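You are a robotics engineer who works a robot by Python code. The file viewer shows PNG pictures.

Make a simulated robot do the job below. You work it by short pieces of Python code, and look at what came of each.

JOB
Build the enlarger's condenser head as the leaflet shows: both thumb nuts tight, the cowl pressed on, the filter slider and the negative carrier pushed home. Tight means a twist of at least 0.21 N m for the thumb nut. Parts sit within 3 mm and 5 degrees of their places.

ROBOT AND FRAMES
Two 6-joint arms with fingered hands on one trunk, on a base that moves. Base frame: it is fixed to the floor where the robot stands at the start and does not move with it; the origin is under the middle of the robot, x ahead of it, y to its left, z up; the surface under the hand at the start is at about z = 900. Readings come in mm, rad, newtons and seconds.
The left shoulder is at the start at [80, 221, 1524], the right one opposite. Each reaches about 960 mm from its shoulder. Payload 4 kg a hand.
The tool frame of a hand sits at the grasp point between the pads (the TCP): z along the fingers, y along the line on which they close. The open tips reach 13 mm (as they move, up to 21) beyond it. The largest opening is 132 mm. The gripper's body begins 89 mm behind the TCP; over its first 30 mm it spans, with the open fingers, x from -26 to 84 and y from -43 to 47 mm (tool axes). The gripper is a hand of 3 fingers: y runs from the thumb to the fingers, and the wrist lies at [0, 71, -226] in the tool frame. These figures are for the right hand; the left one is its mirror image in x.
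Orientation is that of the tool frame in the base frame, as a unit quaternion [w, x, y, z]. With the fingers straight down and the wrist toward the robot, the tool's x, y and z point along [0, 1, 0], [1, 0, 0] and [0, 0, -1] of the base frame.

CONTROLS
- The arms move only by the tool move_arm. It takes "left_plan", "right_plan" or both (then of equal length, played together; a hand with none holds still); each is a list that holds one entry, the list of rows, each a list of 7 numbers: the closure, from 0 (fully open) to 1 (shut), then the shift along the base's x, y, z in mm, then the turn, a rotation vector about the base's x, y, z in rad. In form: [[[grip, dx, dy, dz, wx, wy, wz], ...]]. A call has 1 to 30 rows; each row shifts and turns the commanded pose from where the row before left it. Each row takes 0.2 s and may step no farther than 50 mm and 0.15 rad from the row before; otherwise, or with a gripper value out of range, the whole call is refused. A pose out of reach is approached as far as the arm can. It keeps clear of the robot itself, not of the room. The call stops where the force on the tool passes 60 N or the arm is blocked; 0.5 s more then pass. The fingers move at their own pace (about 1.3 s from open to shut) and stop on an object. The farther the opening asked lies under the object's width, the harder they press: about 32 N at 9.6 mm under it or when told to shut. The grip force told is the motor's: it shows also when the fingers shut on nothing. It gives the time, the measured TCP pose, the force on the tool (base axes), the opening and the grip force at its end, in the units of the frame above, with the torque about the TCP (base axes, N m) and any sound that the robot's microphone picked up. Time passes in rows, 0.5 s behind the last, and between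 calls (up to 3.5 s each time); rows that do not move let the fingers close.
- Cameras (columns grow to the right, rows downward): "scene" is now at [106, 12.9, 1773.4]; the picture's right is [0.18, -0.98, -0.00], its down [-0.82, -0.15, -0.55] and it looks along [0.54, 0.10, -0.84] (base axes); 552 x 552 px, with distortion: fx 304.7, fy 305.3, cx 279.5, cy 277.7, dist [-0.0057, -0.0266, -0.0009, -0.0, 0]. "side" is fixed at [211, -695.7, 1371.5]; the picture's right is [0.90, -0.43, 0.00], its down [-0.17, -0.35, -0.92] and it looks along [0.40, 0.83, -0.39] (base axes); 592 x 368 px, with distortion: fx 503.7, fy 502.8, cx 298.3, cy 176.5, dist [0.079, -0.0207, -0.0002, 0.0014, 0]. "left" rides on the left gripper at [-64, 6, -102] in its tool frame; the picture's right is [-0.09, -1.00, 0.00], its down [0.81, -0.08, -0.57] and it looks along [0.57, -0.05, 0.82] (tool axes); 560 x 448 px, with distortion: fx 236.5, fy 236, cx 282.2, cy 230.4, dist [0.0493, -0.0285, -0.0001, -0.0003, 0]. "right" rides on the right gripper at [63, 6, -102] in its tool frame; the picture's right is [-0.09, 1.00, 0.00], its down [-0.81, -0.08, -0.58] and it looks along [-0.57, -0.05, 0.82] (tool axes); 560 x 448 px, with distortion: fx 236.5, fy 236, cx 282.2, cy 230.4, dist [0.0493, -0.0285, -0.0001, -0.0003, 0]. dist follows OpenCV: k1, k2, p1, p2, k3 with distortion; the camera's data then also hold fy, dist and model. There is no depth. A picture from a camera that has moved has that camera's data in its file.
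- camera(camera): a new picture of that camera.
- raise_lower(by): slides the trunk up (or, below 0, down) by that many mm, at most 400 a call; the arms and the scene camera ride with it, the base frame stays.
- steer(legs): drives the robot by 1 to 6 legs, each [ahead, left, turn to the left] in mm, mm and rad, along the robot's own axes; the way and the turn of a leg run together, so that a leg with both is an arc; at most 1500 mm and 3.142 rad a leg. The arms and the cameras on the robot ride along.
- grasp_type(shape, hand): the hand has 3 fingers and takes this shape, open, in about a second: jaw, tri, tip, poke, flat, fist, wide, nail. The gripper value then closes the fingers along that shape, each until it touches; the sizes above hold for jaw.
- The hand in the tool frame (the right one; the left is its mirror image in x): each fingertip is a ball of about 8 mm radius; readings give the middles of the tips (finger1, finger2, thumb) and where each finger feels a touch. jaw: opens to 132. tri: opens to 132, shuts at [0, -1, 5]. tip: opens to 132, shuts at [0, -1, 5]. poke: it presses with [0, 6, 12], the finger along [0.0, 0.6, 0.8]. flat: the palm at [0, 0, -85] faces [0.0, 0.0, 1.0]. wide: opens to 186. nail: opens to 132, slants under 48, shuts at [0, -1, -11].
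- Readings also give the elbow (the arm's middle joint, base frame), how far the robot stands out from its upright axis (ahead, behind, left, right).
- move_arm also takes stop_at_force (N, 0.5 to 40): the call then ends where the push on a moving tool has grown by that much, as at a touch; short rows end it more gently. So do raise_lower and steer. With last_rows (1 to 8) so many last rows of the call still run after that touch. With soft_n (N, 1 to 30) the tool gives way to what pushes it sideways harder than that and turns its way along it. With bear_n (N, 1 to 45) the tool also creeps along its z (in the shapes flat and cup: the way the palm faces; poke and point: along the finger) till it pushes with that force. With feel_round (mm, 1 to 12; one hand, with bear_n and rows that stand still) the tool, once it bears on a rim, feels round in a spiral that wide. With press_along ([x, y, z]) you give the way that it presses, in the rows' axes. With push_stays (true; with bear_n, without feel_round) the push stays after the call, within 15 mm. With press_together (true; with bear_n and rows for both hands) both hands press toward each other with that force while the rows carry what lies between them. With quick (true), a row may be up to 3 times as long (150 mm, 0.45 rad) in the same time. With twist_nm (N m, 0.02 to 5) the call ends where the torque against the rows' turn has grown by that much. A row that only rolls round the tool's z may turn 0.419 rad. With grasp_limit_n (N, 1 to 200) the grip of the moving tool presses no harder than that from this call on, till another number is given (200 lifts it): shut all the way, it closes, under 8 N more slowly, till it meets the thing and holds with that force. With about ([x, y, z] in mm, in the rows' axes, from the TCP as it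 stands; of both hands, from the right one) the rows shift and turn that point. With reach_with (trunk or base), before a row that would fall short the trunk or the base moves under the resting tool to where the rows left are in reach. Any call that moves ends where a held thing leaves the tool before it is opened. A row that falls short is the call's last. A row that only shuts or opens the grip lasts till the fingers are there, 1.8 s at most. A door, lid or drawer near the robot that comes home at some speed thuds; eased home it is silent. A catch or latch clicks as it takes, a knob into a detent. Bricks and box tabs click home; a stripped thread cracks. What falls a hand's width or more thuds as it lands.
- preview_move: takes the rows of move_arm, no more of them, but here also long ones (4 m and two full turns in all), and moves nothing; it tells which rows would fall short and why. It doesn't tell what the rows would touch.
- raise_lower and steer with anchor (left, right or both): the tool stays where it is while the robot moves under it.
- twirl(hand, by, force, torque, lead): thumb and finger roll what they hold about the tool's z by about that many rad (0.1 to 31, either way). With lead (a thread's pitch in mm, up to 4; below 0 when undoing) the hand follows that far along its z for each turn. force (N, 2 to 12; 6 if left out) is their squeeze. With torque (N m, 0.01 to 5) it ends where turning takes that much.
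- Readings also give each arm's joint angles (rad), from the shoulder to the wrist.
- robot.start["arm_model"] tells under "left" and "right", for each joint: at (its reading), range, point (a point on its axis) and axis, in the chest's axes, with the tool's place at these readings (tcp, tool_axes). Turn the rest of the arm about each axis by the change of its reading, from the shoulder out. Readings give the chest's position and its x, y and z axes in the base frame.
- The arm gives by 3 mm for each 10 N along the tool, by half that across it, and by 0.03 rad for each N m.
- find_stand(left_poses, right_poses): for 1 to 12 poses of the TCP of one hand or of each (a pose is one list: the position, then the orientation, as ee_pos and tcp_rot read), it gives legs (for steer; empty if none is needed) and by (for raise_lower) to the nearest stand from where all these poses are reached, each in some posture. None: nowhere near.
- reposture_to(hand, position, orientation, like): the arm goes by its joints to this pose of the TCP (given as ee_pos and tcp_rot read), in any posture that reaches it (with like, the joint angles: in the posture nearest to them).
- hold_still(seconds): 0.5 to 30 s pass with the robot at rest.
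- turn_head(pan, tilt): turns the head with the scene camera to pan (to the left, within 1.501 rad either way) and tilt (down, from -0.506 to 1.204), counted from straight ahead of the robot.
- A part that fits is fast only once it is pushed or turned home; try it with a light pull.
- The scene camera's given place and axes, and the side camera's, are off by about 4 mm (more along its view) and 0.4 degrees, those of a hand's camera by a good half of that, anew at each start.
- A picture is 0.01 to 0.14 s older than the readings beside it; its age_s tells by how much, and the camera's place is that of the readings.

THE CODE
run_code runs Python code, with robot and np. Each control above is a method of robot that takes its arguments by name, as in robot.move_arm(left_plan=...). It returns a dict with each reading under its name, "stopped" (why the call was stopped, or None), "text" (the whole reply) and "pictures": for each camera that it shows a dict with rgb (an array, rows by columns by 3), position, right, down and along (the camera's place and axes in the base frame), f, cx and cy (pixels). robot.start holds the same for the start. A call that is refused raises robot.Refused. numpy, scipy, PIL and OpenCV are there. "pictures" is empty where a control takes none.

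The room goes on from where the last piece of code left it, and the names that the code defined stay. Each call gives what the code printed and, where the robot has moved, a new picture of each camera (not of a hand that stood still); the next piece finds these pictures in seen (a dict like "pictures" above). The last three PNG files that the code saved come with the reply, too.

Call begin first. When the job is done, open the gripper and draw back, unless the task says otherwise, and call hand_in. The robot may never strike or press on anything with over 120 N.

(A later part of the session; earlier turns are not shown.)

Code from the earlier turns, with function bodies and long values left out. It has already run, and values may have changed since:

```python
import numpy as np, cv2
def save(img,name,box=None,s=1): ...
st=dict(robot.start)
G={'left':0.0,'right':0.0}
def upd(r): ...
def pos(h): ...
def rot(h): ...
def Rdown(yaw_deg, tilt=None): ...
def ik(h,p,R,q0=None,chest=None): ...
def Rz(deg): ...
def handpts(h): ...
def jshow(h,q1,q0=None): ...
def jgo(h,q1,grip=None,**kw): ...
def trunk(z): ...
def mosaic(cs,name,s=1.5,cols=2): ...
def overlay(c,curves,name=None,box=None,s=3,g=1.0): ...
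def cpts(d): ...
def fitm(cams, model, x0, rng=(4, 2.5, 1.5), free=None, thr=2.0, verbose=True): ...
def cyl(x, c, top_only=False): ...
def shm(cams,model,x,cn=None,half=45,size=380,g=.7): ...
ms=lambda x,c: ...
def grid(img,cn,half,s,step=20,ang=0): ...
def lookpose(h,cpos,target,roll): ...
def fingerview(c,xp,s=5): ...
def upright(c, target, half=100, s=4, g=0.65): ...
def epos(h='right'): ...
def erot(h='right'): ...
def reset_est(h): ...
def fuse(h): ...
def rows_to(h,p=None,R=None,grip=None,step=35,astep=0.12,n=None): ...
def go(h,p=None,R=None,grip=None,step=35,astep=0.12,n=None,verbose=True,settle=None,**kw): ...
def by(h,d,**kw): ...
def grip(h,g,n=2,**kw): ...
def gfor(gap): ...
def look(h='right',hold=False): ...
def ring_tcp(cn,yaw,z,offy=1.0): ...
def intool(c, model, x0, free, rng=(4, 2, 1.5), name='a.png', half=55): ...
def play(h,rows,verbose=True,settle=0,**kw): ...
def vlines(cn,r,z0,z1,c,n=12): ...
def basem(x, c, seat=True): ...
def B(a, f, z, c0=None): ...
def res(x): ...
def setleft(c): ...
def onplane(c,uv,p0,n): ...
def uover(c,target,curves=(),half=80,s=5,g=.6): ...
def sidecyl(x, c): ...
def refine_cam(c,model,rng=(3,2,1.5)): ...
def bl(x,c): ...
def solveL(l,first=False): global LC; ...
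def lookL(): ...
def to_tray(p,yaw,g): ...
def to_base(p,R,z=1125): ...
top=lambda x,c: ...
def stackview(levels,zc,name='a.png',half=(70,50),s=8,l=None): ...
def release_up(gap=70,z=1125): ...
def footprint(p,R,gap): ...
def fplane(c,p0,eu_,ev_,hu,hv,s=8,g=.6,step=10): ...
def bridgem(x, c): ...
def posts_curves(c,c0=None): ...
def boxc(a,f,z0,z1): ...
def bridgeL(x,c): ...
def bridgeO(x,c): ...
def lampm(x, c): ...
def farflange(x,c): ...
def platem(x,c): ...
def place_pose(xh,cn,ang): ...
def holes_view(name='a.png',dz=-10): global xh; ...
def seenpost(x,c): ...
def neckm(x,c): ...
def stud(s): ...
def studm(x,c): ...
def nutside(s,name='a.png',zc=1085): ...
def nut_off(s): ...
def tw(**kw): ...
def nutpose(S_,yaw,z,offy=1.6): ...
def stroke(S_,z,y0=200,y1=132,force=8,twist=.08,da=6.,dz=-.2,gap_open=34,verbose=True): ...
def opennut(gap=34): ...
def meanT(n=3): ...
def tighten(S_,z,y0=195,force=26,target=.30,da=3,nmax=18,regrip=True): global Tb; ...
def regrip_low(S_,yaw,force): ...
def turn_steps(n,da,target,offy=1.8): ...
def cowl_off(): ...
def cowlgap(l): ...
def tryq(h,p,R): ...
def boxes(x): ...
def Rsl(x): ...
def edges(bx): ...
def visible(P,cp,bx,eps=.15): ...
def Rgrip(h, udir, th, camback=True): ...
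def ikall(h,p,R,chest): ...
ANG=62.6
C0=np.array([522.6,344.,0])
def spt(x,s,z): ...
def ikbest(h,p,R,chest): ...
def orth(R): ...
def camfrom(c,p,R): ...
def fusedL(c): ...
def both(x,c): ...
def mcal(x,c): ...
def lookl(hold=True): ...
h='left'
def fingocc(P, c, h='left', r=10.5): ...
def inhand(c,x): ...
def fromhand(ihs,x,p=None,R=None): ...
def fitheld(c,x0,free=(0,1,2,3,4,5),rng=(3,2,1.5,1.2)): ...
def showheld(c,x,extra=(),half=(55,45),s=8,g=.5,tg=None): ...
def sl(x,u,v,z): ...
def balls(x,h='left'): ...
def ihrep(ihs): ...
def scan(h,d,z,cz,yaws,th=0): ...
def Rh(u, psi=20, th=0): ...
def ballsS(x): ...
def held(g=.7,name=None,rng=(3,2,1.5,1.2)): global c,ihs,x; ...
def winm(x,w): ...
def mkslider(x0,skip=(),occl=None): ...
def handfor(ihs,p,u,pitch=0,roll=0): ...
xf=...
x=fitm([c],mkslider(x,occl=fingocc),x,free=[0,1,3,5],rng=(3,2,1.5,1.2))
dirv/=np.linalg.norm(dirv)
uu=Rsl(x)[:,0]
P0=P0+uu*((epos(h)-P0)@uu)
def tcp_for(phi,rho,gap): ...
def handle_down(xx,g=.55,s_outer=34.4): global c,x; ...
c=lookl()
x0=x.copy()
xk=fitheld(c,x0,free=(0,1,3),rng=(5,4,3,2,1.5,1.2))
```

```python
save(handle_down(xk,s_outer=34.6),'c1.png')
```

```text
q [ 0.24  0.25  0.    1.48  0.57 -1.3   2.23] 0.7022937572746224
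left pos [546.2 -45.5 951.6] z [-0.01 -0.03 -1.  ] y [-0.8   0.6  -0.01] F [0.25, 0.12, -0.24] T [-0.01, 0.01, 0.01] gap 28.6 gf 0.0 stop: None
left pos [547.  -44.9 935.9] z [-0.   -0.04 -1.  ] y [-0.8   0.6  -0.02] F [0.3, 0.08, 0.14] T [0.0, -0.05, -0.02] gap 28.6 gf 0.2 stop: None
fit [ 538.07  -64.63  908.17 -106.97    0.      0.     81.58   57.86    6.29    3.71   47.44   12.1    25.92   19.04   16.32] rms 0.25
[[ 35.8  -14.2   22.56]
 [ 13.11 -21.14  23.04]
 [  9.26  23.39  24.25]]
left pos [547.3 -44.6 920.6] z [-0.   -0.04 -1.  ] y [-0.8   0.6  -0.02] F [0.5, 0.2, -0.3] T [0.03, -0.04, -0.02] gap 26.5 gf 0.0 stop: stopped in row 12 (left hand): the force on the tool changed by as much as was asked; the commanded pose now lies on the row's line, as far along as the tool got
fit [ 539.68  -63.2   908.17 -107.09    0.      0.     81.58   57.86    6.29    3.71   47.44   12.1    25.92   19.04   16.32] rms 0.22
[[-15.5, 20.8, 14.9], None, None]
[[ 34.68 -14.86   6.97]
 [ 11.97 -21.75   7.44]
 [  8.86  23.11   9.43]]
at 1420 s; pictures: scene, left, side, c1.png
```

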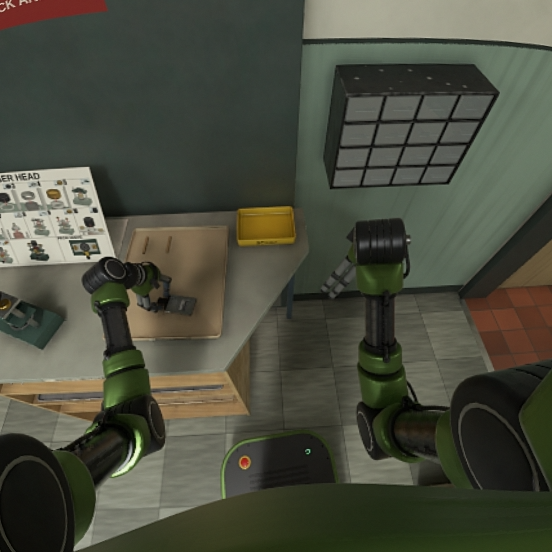

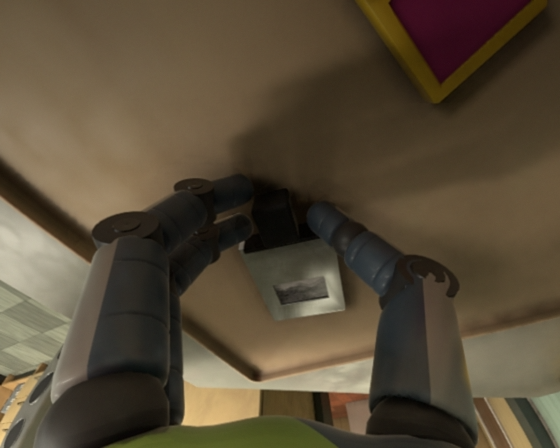

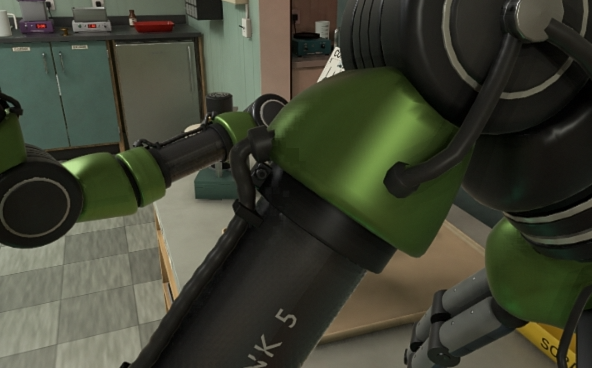

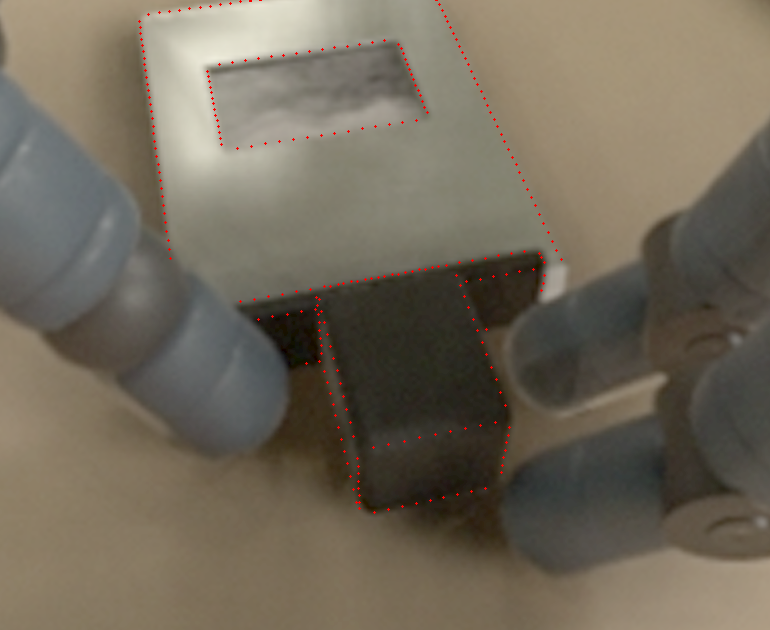

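```python
by(h,[0,0,.4],verbose=False)
grip(h,gfor(22),n=3,verbose=False)
r=grip(h,1.0,n=6,grasp_limit_n=18)
print(st['left_fingertips'],r.get('left_touch'))
c=lookl();x=fitheld(c,x,free=(0,1,3),rng=(5,4,3,2,1.5,1.2));print(ballsS(x));ihs=inhand(c,x);ihrep(ihs)
ims=[showheld(c,x,half=(55,45),s=5.5,g=.55,tg=spt(x,-10,8))]
by(h,[0,0,10],step=2)
ims.append(held(g=.55,rng=(4,3,2,1.5,1.2)))
upd(robot.hold_still(seconds=4))
ims.append(held(g=.55))
save(np.hstack(ims),'c1.png')
```

```text
left pos [548.1 -45.8 921.8] z [-0.01 -0.04 -1.  ] y [-0.8   0.6  -0.02] F [0.12, 0.17, 0.23] T [0.01, -0.02, 0.0] gap 10.7 gf 13.1 stop: None
[[-12.3, 3.7, 4.0], [11.4, 17.3, 4.4], [-0.2, -12.8, 3.4]] [[-6.0, 2.3, 3.9], [9.7, 12.1, 5.4], [2.6, -7.5, 2.7]]
fit [ 537.47  -67.07  908.17 -106.57    0.      0.     81.58   57.86    6.29    3.71   47.44   12.1    25.92   19.04   16.32] rms 0.28
[[ 32.37   3.93   8.47]
 [ 15.54 -16.58   8.67]
 [ 16.01  15.67   9.82]]
in hand [ 23.4    4.77 -13.85] [20.3   2.08 -0.3 ]
left pos [546.6 -46.  933. ] z [-0.   -0.04 -1.  ] y [-0.8   0.6  -0.02] F [-0.32, 0.34, -0.86] T [0.04, -0.02, 0.02] gap 10.0 gf 17.4 stop: None
fit [ 537.88  -65.84  919.16 -106.79    2.84    2.8    81.58   57.86    6.29    3.71   47.44   12.1    25.92   19.04   16.32] rms 0.23
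in hand [ 21.82   4.45 -13.25] [20.06  4.9   2.49]
  gap 10.0 [[-5.7, 2.5, 7.4], [9.9, 12.3, 5.7], [1.3, -5.7, 3.0]] [0.0, 0.2, -0.7]
fit [ 538.04  -65.86  919.87 -106.51    2.25    2.07   81.58   57.86    6.29    3.71   47.44   12.1    25.92   19.04   16.32] rms 0.23
in hand [ 21.76   4.6  -12.53] [20.35  4.32  1.77]
  gap 9.9 [[-5.6, 2.5, 5.5], [10.5, 12.4, 4.2], [1.8, -7.3, 3.3]] [0.1, 1.1, -0.6]
at 1431 s; pictures: scene, left, side, c1.png
```

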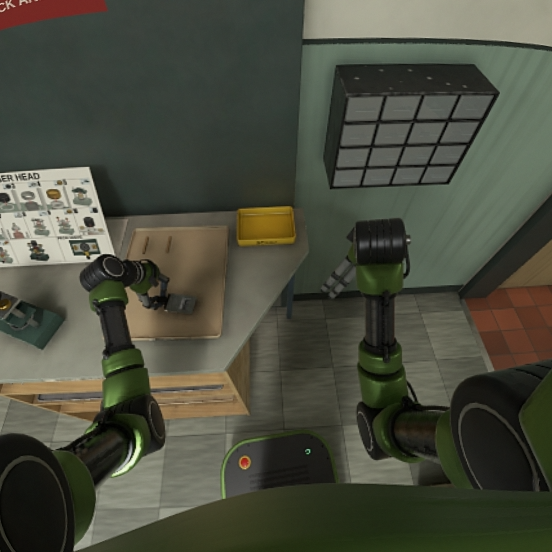

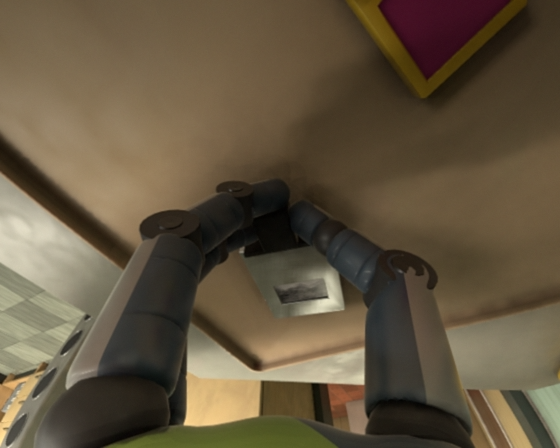

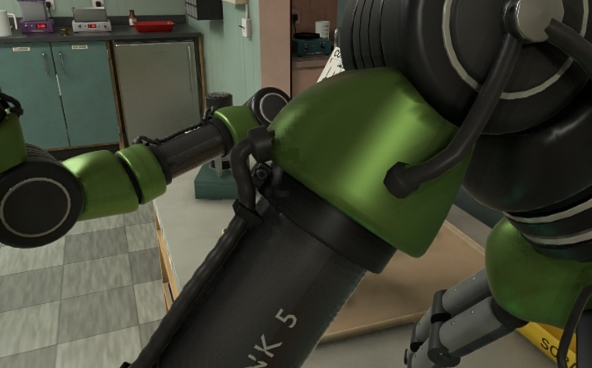

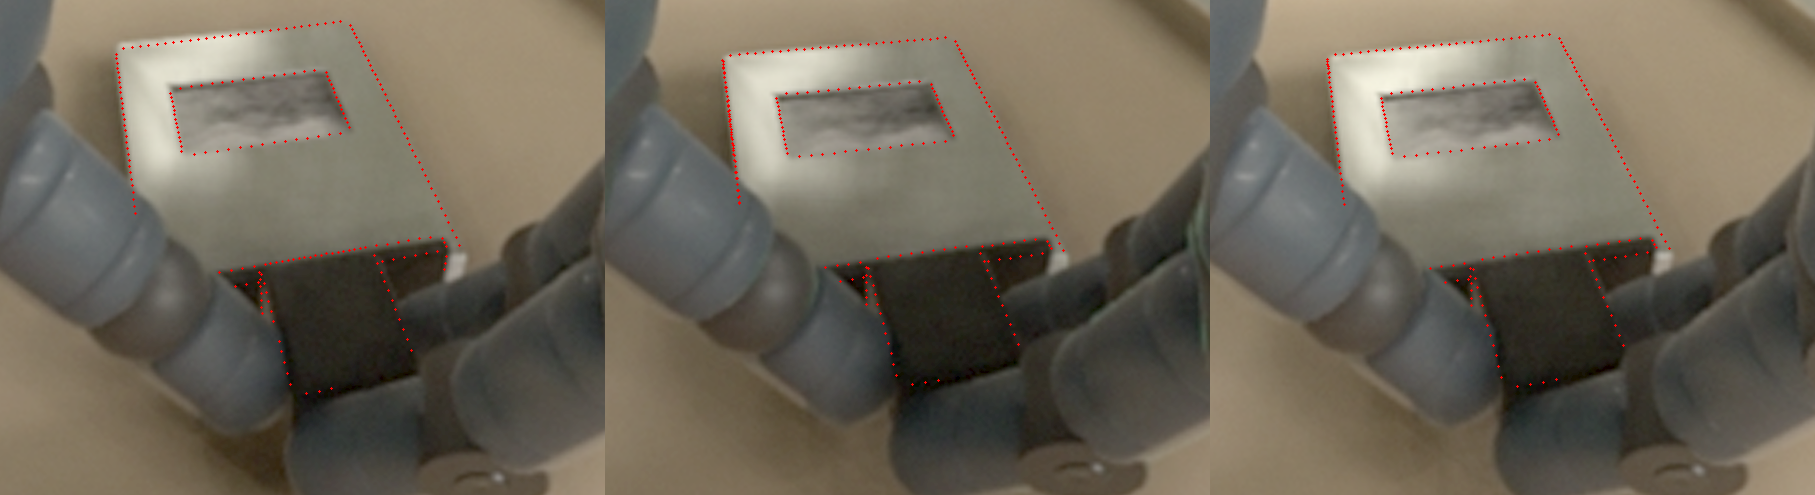

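```python
g=G[h];by(h,[0,0,5],verbose=False)
rows=[]
for k in range(3): rows+=[[g,0,0,14,0,0,0],[g,0,0,-14,0,0,0],[g,-16,0,0,0,0,0],[g,16,0,0,0,0,0],[g,0,-16,0,0,0,0],[g,0,16,0,0,0,0]]
play(h,rows,settle=2)
ims=[held(g=.55,rng=(4,3,2,1.5,1.2))]
rows=[]
for k in range(3): rows+=[[g,-5,0,0,0,0,-.1]]*3+[[g,5,0,0,0,0,.1]]*3
play(h,rows,settle=2)
ims.append(held(g=.55,rng=(4,3,2,1.5,1.2)))
upd(robot.hold_still(seconds=10))
ims.append(held(g=.55,rng=(4,3,2,1.5,1.2)))
print(st['left_fingertips'],ballsS(x))
save(np.hstack(ims),'c1.png')
```

```text
left pos [547.3 -45.4 937.4] z [-0.01 -0.04 -1.  ] y [-0.8   0.6  -0.02] F [-0.13, 0.13, -0.64] T [0.08, -0.05, 0.02] gap 9.3 gf 17.7 stop: None
fit [ 538.42  -65.75  924.98 -106.48    2.59    1.26   81.58   57.86    6.29    3.71   47.44   12.1    25.92   19.04   16.32] rms 0.26
in hand [ 21.11   4.97 -12.47] [20.4   4.65  0.94]
  gap 9.3 [[-6.1, 2.6, 5.2], [9.9, 12.2, 3.6], [2.9, -6.7, 3.3]] [-0.1, -0.7, -1.8]
left pos [547.2 -45.4 937.1] z [-0.01 -0.04 -1.  ] y [-0.8   0.6  -0.02] F [0.21, 0.44, -0.88] T [0.04, -0.03, -0.03] gap 9.3 gf 17.9 stop: None
fit [ 538.36  -65.91  923.82 -106.46    2.86    1.02   81.58   57.86    6.29    3.71   47.44   12.1    25.92   19.04   16.32] rms 0.26
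in hand [ 21.24   5.01 -13.72] [20.45  4.93  0.72]
  gap 9.3 [[-5.7, 2.5, 4.5], [10.3, 12.8, 3.9], [1.7, -7.0, 3.5]] [0.5, 0.0, -1.4]
fit [ 538.04  -65.96  923.07 -106.32    4.09   -1.26   81.58   57.86    6.29    3.71   47.44   12.1    25.92   19.04   16.32] rms 0.26
in hand [ 21.45   4.77 -14.47] [20.58  6.16 -1.56]
  gap 8.7 [[-6.4, 1.3, 6.1], [9.5, 10.6, 3.8], [1.6, -6.8, 4.5]] [0.2, -0.2, 0.2]
[[-12.0, 4.5, 4.1], [12.1, 16.4, 3.9], [0.7, -13.6, 4.5]] [[ 31.78   2.9    6.68]
 [ 13.53 -16.76   8.32]
 [ 13.59  15.33   8.58]]
at 1452 s; pictures: scene, left, side, c1.png
```

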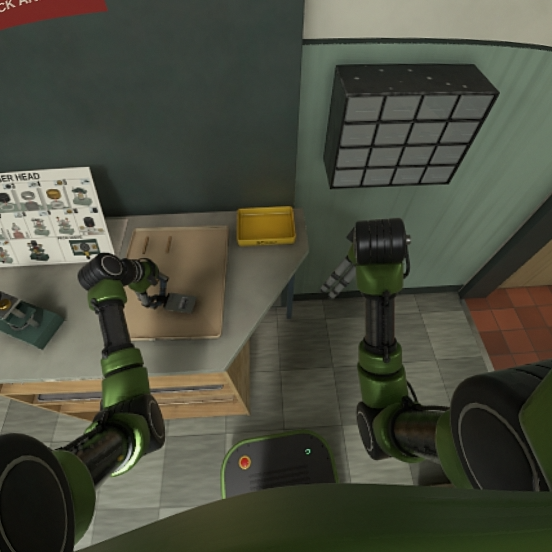

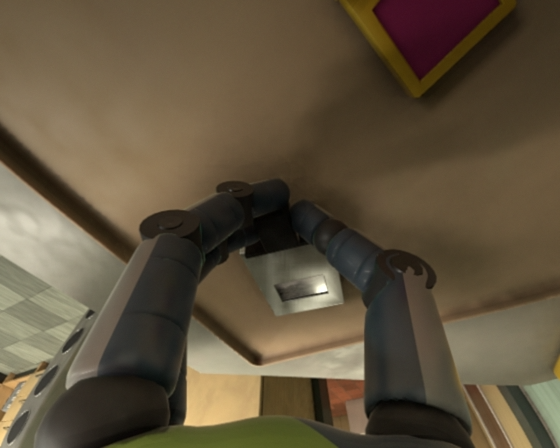

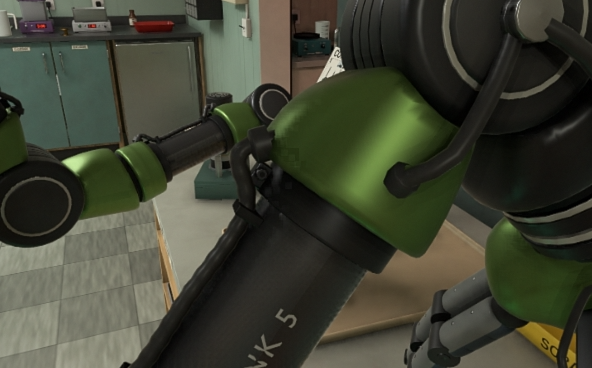

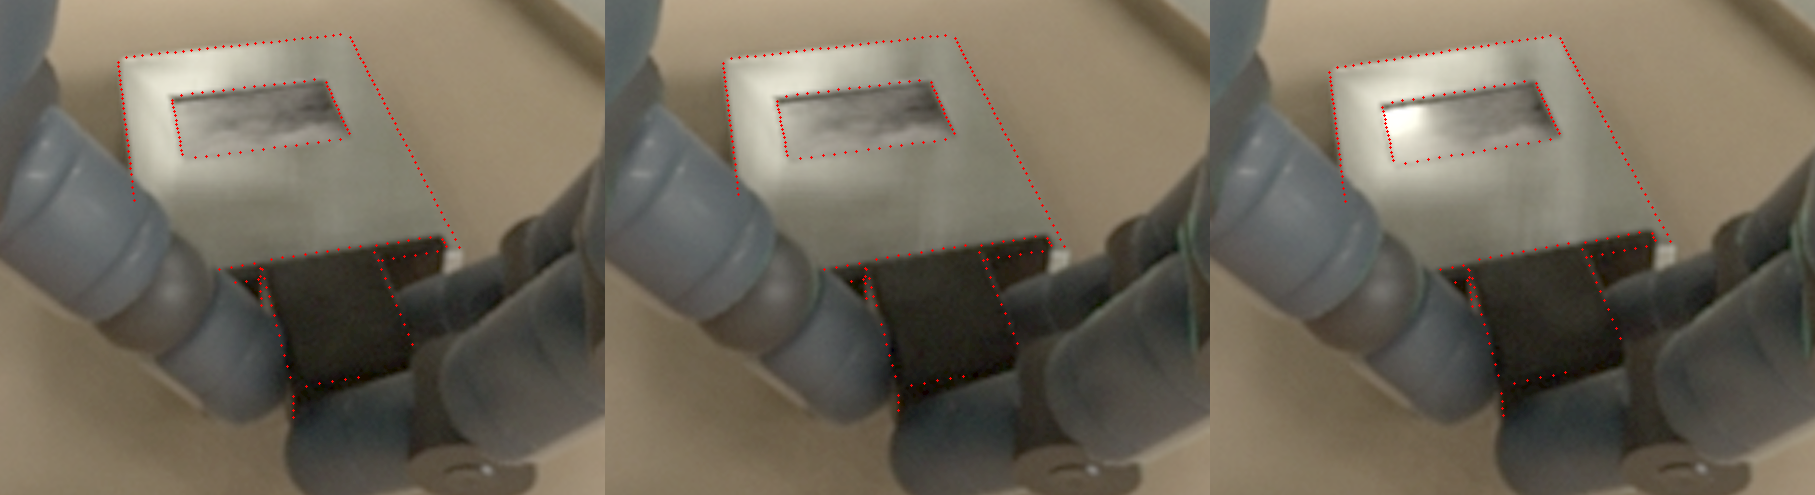

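```python
p,R=handfor(ihs,[500,15,908.2+10],293,pitch=1.5,roll=0);print(p,tryq(h,p,R))
go(h,p,R,step=10,astep=.06)
ims=[held(g=.55)]
def set_down(xx_g=.55):
    global x,c
    zf=fromhand(ihs,x)[2]-908.2
    r=by(h,[0,0,-zf-1.5],step=1.5,stop_at_force=3.5)
    y=fromhand(ihs,x);print('at',y[:6],r.get('left_touch'))
    assert y[2]<911
    grip(h,gfor(24),n=3,verbose=False);grip(h,gfor(30),n=3,verbose=False)
    by(h,[0,0,28],step=4,stop_at_force=3)
    y[2]=908.2;y[4:6]=0
    c=lookl();x=fitheld(c,y,free=(0,1,3),rng=(5,4,3,2,1.5,1.2))
    return showheld(c,x,half=(55,45),s=5.5,g=xx_g,tg=spt(x,-10,8))
ims.append(set_down());xk=x.copy()
save(np.hstack(ims),'c1.png')
```

```text
[493.6   37.12 930.93] (array([ 0.39,  0.07,  0.  ,  1.72,  0.33, -1.11,  2.76]), np.float64(0.0), np.float64(0.24))
left pos [492.3  37.2 931.1] z [ 0.05 -0.07 -1.  ] y [-1.   -0.04 -0.05] F [-0.17, 0.15, -1.0] T [0.05, 0.03, -0.01] gap 8.7 gf 18.3 stop: None
fit [498.48  15.02 917.8  -67.03   1.95  -0.66  81.58  57.86   6.29   3.71  47.44  12.1   25.92  19.04  16.32] rms 0.26
in hand [ 21.37   3.66 -14.85] [20.62  6.59 -2.12]
  gap 8.7 [[-6.0, 2.0, 6.4], [9.6, 11.1, 3.8], [2.0, -7.0, 4.0]] [0.9, -0.6, -0.8]
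left pos [493.4  38.  920.4] z [ 0.05 -0.07 -1.  ] y [-1.   -0.04 -0.05] F [-1.5, 0.6, 1.0] T [0.03, -0.01, 0.0] gap 8.8 gf 18.0 stop: None
at [498.49  15.24 906.83 -67.09   1.97  -0.72] [[-7.8, 1.8, 5.6], [9.6, 11.5, 4.2], [1.2, -6.3, 2.7]]
left pos [492.7  38.7 947.8] z [ 0.05 -0.06 -1.  ] y [-1.   -0.04 -0.05] F [0.1, -0.5, 0.0] T [0.01, 0.01, 0.01] gap 29.8 gf 0.1 stop: None
fit [499.22  13.41 908.2  -67.91   0.     0.    81.58  57.86   6.29   3.71  47.44  12.1   25.92  19.04  16.32] rms 0.25
at 1464 s; pictures: scene, left, side, c1.png
```

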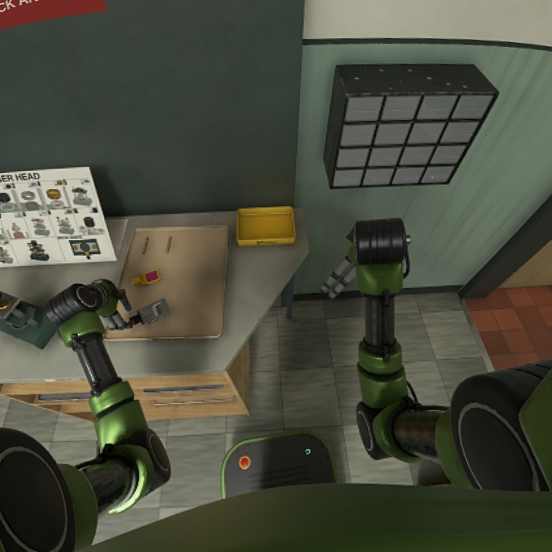

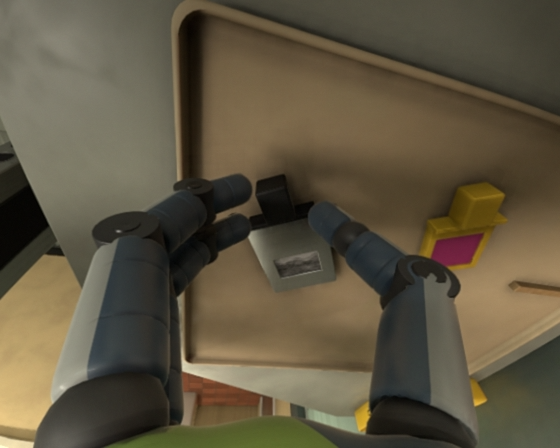

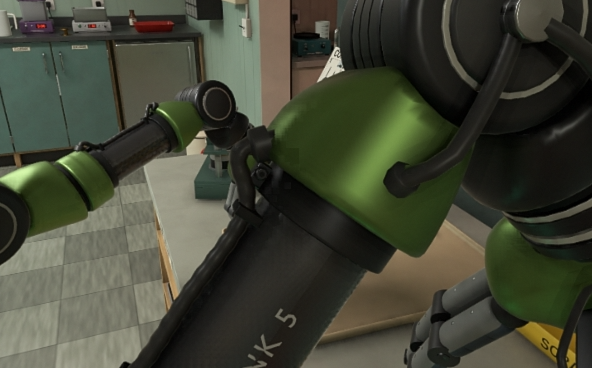

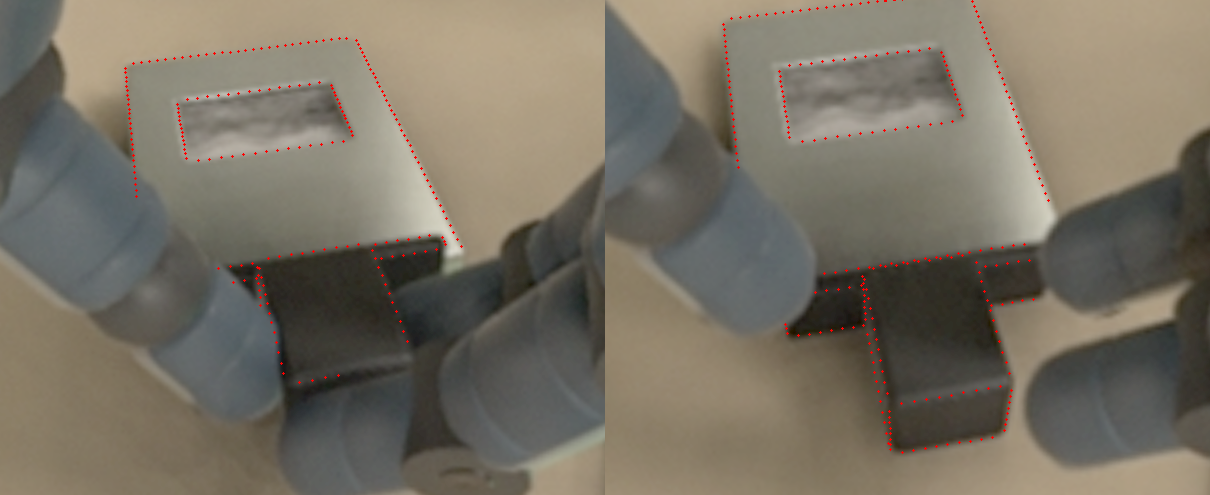

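```python
tests=[('Cpick',sl(xk,-20.5,2,13),Rh(xk[3],20,2)),('Fpick',sl(xf,-21,2,13),Rh(xf[3],20,2)),('mid',np.array([450,200,990.]),Rh(310,20,2)),
       ('C0',B(0,160,945),Rh(332.6,20,4)),('C1',B(0,75,945),Rh(332.6,20,4)),('F0',B(0,110,1023),Rh(332.6,20,2)),('F1',B(0,58,1023),Rh(332.6,20,2))]
print([t[0] for t in tests])
for cx,cy in((-15,60),(-15,130),(-15,200)):
  for cz in(1480,1520,1560):
    o=[]
    for nm,p,R in tests:
        b=ikbest('left',p,R,np.array([cx,cy,cz]));o.append('-' if b is None else '%.2f/%.1f'%(b[1],b[0][6]))
    print(cy,cz,o)
go(h,[520,-20,1080],Rdown(150),grip=gfor(40),step=25)
q1,e,m=ik(h,np.array([500,-60,1130.]),Rgrip(h,-30,14),[0,.1,0,2,-.6,-1.5,-2.0]);print(q1,e,m)
jshow(h,q1)
```

```text
['Cpick', 'Fpick', 'mid', 'C0', 'C1', 'F0', 'F1']
60 1480 ['0.54/-2.5', '0.34/-2.7', '0.47/-2.5', '0.29/-2.7', '0.47/-2.5', '0.32/-2.7', '0.40/-2.6']
60 1520 ['0.59/-2.4', '0.38/-2.6', '0.51/-2.5', '0.32/-2.7', '0.51/-2.5', '0.36/-2.6', '0.45/-2.6']
60 1560 ['0.65/-2.3', '0.45/-2.6', '0.56/-2.4', '0.35/-2.7', '0.56/-2.4', '0.40/-2.6', '0.49/-2.5']
130 1480 ['0.68/-2.3', '0.49/-2.5', '0.53/-2.4', '0.40/-2.5', '0.58/-2.3', '0.34/-2.5', '0.45/-2.4']
130 1520 ['0.74/-2.3', '0.57/-2.4', '0.63/-2.3', '0.51/-2.4', '0.68/-2.3', '0.43/-2.4', '0.55/-2.4']
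130 1560 ['0.81/-2.2', '0.43/-2.3', '0.74/-2.3', '0.63/-2.4', '0.78/-2.2', '0.52/-2.4', '0.64/-2.3']
200 1480 ['0.80/-2.2', '0.59/-2.3', '0.47/-2.3', '0.41/-2.2', '0.60/-2.2', '0.36/-2.3', '0.37/-2.3']
200 1520 ['0.88/-2.1', '-', '0.57/-2.2', '0.52/-2.2', '0.70/-2.1', '0.45/-2.3', '0.47/-2.2']
200 1560 ['0.92/-2.0', '-', '0.67/-2.1', '0.63/-2.1', '0.80/-2.0', '0.54/-2.2', '0.57/-2.2']
left pos [ 518.3  -18.4 1077.8] z [ 0.   -0.01 -1.  ] y [-0.87  0.5  -0.01] F [-0.44, -0.34, 0.2] T [0.01, 0.01, -0.03] gap 39.2 gf 0.0 stop: None
[ 0.03  0.23  0.    2.16 -0.47 -1.77 -2.29] 4.910563815723885e-15 0.24120919220262982
[ 514.1   -19.49 1079.75] z [ 0.01 -0.   -1.  ] min [ 433.11  -61.32 1066.13] max [ 587.05   63.67 1204.74]
[ 542.97   28.01 1094.95] z [ 0.23  0.36 -0.9 ] min [ 481.44  -33.15 1069.59] max [ 598.99  107.09 1241.15]
[ 579.11   49.43 1130.12] z [ 0.5   0.54 -0.68] min [ 547.72  -22.78 1081.66] max [ 608.04  126.63 1262.15]
[ 611.37   38.79 1168.28] z [ 0.76  0.48 -0.43] min [ 570.82  -73.28 1097.06] max [ 638.38  108.45 1260.74]
[ 629.59    2.99 1192.87] z [ 0.92  0.25 -0.3 ] min [ 538.98 -107.96 1109.35] max [ 668.33   40.72 1268.97]
[ 627.27  -41.5  1194.9 ] z [ 0.94 -0.05 -0.33] min [ 496.98 -123.15 1115.  ] max [ 666.76  -15.41 1270.22]
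[ 603.12  -75.61 1176.57] z [ 0.82 -0.27 -0.51] min [ 454.59 -151.81 1114.7 ] max [ 638.31  -17.41 1235.04]
[ 561.33  -85.3  1149.92] z [ 0.57 -0.32 -0.75] min [ 421.38 -168.77 1112.92] max [ 577.39  -10.48 1196.03]
[ 510.37  -66.67 1131.4 ] z [ 0.27 -0.17 -0.95] min [ 404.37 -150.72 1115.77] max [ 550.33    6.69 1223.08]
[ 500.  -60. 1130.] z [ 0.21 -0.12 -0.97] min [ 400.56 -142.29 1112.55] max [ 544.72   11.17 1230.96]
42
at 1466 s; pictures: scene, left, side
```

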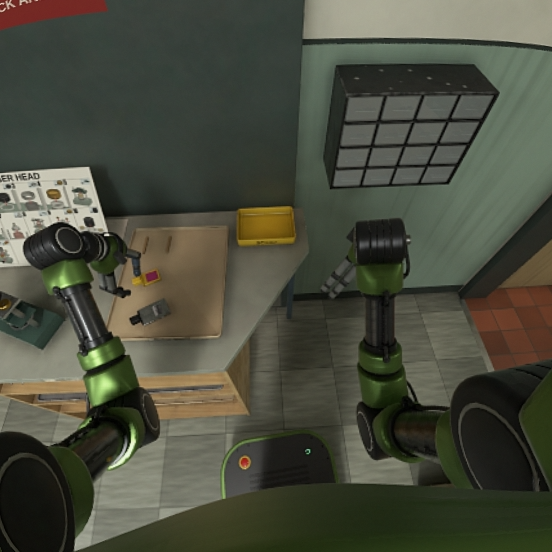

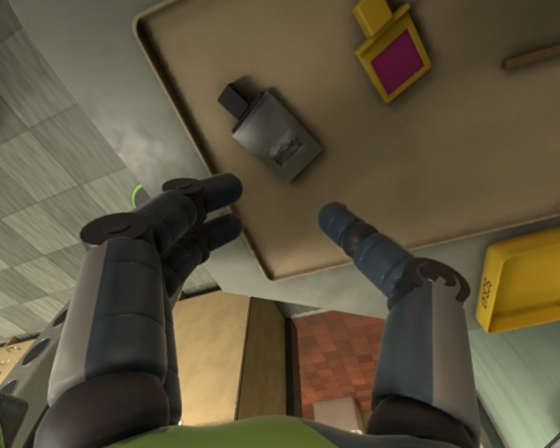

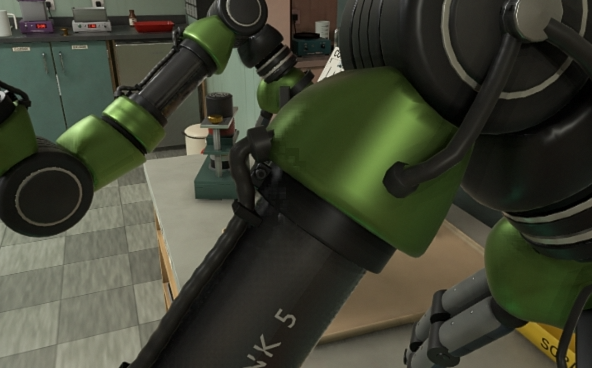

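```python
jgo(h,q1,settle=2)
trunk(1535);reset_est('left');reset_est('right')
print((pos('left')+handpts('left')@rot('left').T)[:,2].min(),(pos('right')+handpts('right')@rot('right').T)[:,2].min(),st['robot x, y, heading'])
assert (pos('left')+handpts('left')@rot('left').T)[:,2].min()>1150
r=upd(robot.steer(legs=[[0,475,0],[28,0,0]]))
print(r['stopped'],st['robot x, y, heading'],st['chest position'],r.get('heard'))
reset_est('left');reset_est('right');print(pos('left'),pos('right'))
```

```text
left pos [ 505.5  -60.1 1129.2] z [ 0.21 -0.12 -0.97] y [-0.51 -0.86  0.  ] F [0.05, -0.02, -0.26] T [-0.01, -0.01, 0.0] gap 39.2 gf 0.1 stop: None
1164.770004871174 1164.2365633710444 [-40.0, -335.9, 0.014]
None [-16.7, 142.0, 0.016] [-18.4, 139.3, 1535.0] None
[ 524.4  414.4 1183.3] [ 461.5  -76.7 1183.5]
at 1481 s; pictures: scene, right, left, side
```

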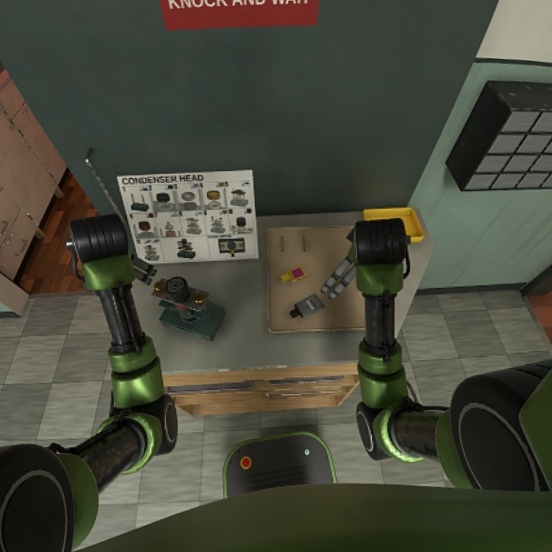

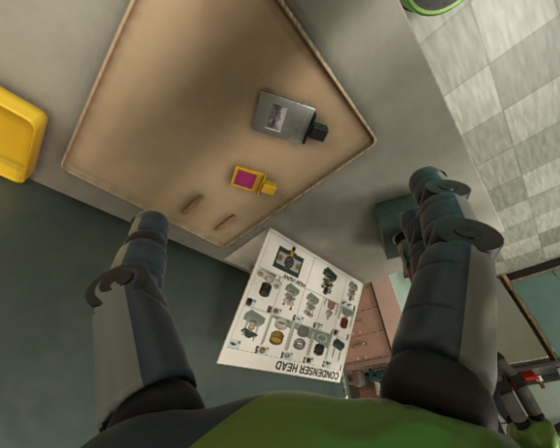

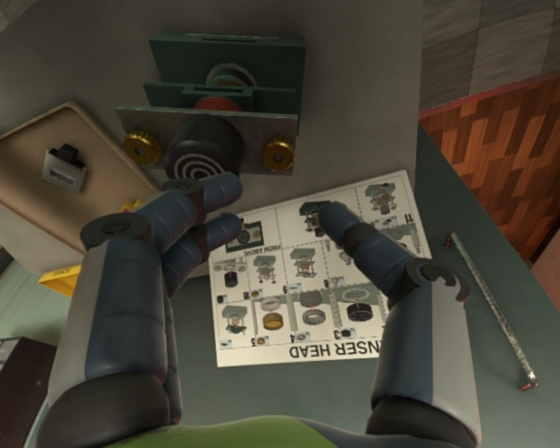

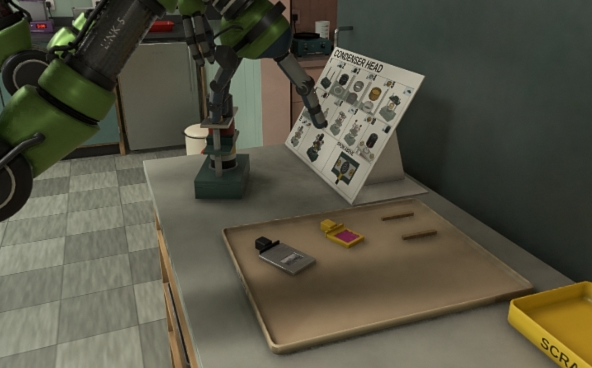

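```python
U=ANG-90
plans=[(B(0,130,1150),Rgrip(h,U,14)),(B(0,100,1045),Rgrip(h,U,28)),(B(0,105,1025),Rh(U,20,2)),(B(0,135,948),Rh(U,20,2)),(B(0,95,955),Rgrip(h,U,24)),(B(0,90,950),Rgrip(h,U,42))]
q=np.array(st['left_joint angles'])
for p,R in plans:
    q,e,m=ik(h,np.array(p,float),R,q);H=p+handpts(h)@R.T;print(q,round(e,4),round(m,2),H[:,2].min(),((H-C0)@Rz(ANG))[:,1].min())
    assert e<1e-3 and m>.05
CV=[]
for i,(p,R) in enumerate(plans):
    go(h,p,R,grip=gfor(110),step=20,astep=.1)
    c=lookl();c['tips']=st['left_fingertips'];CV.append(c)
mosaic(CV,'c1.png',1,3)
```

```text
[ 0.01 -0.1   0.    2.44 -0.51 -1.75 -2.22] 0.0 0.13 1132.5477176464187 107.44910083168443
[ 0.05 -0.32  0.    2.22 -0.41 -1.18 -1.92] 0.0 0.34 1024.1322500371161 76.23791782660489
[-0.05 -0.14  0.    2.09 -0.47 -1.4  -2.4 ] 0.0 0.48 1010.3732441274791 75.83411585565142
[-0.01 -0.25  0.    1.96 -0.47 -1.17 -2.33] 0.0 0.61 933.3732441274791 105.83411585565139
[ 0.01 -0.3   0.    1.96 -0.5  -1.03 -1.8 ] 0.0 0.6 934.9891761891301 71.4415144871626
[ 0.13 -0.41  0.    1.92 -0.41 -0.6  -1.68] 0.0 0.65 926.9565051416167 66.438405607787
left pos [ 409.4  404.  1149.1] z [ 0.22 -0.11 -0.97] y [-0.46 -0.89 -0.  ] F [-0.48, -0.07, 0.18] T [0.01, 0.02, 0.01] gap 111.3 gf 0.0 stop: None
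left pos [ 434.6  388.7 1044.2] z [ 0.41 -0.21 -0.89] y [-0.46 -0.89  0.  ] F [0.33, 0.05, -0.32] T [-0.01, 0.01, 0.01] gap 111.3 gf 0.0 stop: None
left pos [ 429.4  392.2 1025.1] z [ 0.03 -0.01 -1.  ] y [-0.74 -0.68 -0.01] F [-0.26, -0.03, -0.03] T [0.02, 0.0, -0.02] gap 111.3 gf 0.1 stop: None
left pos [403.7 407.1 945.9] z [ 0.03 -0.01 -1.  ] y [-0.74 -0.68 -0.01] F [0.0, -0.16, -0.06] T [0.01, -0.03, 0.02] gap 111.3 gf 0.0 stop: None
left pos [437.  388.5 955. ] z [ 0.36 -0.19 -0.91] y [-0.46 -0.89 -0.  ] F [-0.24, -0.18, 0.3] T [0.01, -0.02, 0.01] gap 111.3 gf 0.1 stop: None
left pos [442.9 385.3 950.6] z [ 0.59 -0.31 -0.74] y [-0.46 -0.89  0.  ] F [0.04, -0.13, 0.08] T [-0.03, 0.01, 0.0] gap 111.3 gf 0.0 stop: None
at 1495 s; pictures: scene, left, side, c1.png
```

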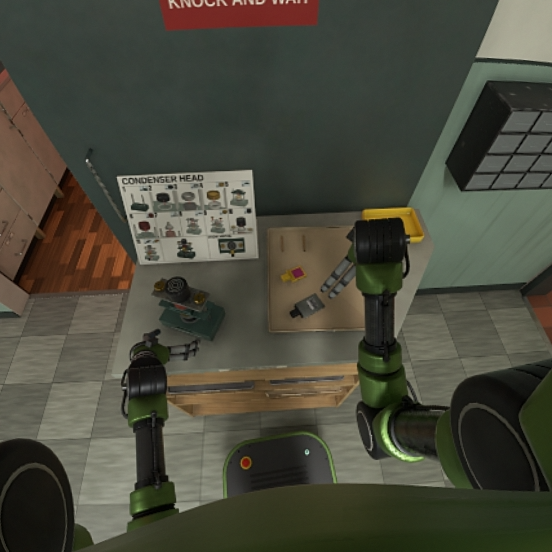

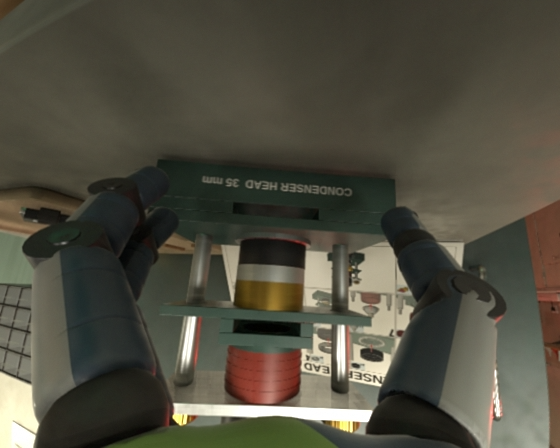

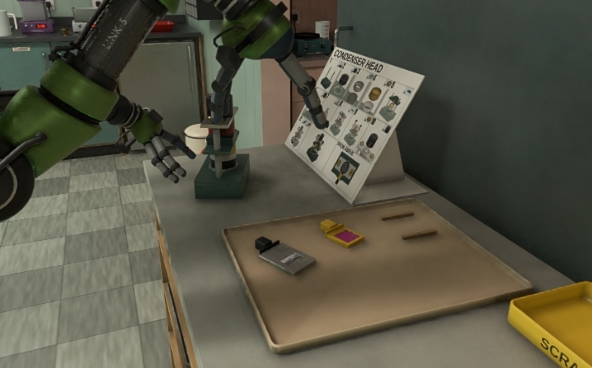

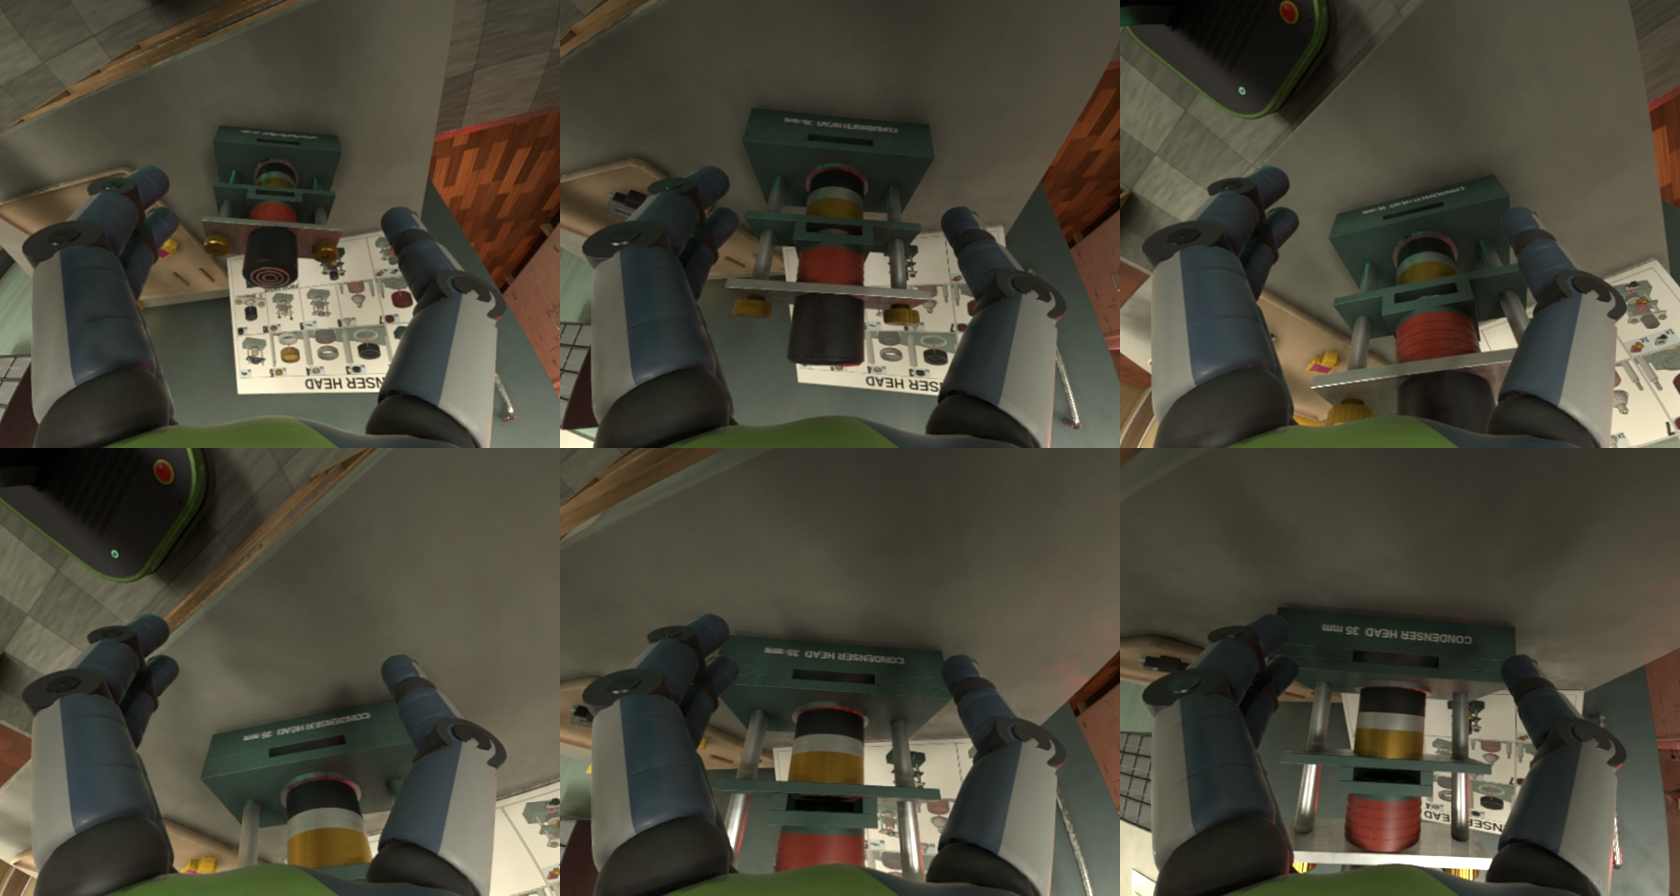

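```python
def asm(x,c,parts='bsgt'):
    # cx,cy,dz,ang, base: hl,hw,ztop,ztab, slot: hw,z0,z1, bridge: hw,z0,z1,f
    R=Rz(x[3]);T=np.array([x[0],x[1],x[2]]);W=lambda a,b,n=16:T+np.linspace(a,b,n+2)[1:-1]@R.T
    hl,hw,zt,zb,sw,s0,s1,bw,b0,b1,bf=x[4:15];out=[]
    if 'b' in parts: out+=[W([-hl,hw,zb],[hl,hw,zb],40),W([hl,hw,zb],[hl,hw,zt],10),W([-hl,hw,zb],[-hl,hw,zt],10),W([hl,hw,zt],[hl,0,zt],10),W([-hl,hw,zt],[-hl,0,zt],10),W([-hl,hw,zt],[hl,hw,zt],30)]
    if 's' in parts: out+=[W([-sw,hw,s0],[sw,hw,s0],28),W([-sw,hw,s1],[sw,hw,s1],28),W([sw,hw,s0],[sw,hw,s1],6),W([-sw,hw,s0],[-sw,hw,s1],6)]
    if 'g' in parts: out+=[W([-bw,bf,b0],[bw,bf,b0],24),W([-bw,bf,b1],[bw,bf,b1],24),W([bw,bf,b0],[bw,bf,b1],6),W([-bw,bf,b0],[-bw,bf,b1],6),
                           W([-75,bf,x[15]],[75,bf,x[15]],40),W([-26,bf,x[16]],[26,bf,x[16]],16),W([75,bf,x[15]],[75,bf,b0],4),W([-75,bf,x[15]],[-75,bf,b0],4)]
    return out
def mkasm(x0,parts,occl=fingocc,extra=None):
    cache={}
    def m(x,c):
        key=tuple(np.round(c['position'],2));W=asm(x,c,parts)
        if key not in cache: cache[key]=[~occl(P,c)&(True if extra is None else ~extra(P,c)) for P in W]
        return [P[v] for P,v in zip(W,cache[key]) if v.sum()>=3]
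    return m
xa=np.array([522.6,344,0,62.6,85,50,946.5,904.5,30,931.5,939.5,24,1009.5,1018.5,29,1003.5,1026.5])
cams=CV[1:]
xa=fitm(cams,mkasm(xa,'bsg'),xa,free=[0,1,2,3],rng=(4,3,2))
xa=fitm(cams,mkasm(xa,'bsg'),xa,free=[0,1,3,4,6,7,8,9,10,11,12,13,14,15,16],rng=(2,1.5,1.2))
ims=[uover(CV[i],B(0,50,935),[(np.vstack(mkasm(xa,'bs')(xa,CV[i])),'red')],half=(45,20),s=10,g=.5) for i in(3,4,5,1)]
ims+=[uover(CV[i],B(0,29,1014),[(np.vstack(mkasm(xa,'g')(xa,CV[i])),'red')],half=(45,20),s=10,g=.5) for i in(1,2,4,5)]
mosaic(ims,'c1.png',1,2)
```

```text
fit [ 521.77  343.83    0.46   63.67   85.     50.    946.5   904.5    30.    931.5   939.5    24.   1009.5  1018.5    29.   1003.5  1026.5 ] rms 0.67
fit [ 523.    343.19    0.46   63.63   85.99   50.    945.37  902.14   30.18  929.53  937.68   23.84 1009.87 1019.02   28.93 1002.9  1026.99] rms 0.31
at 1495 s; pictures: c1.png
```

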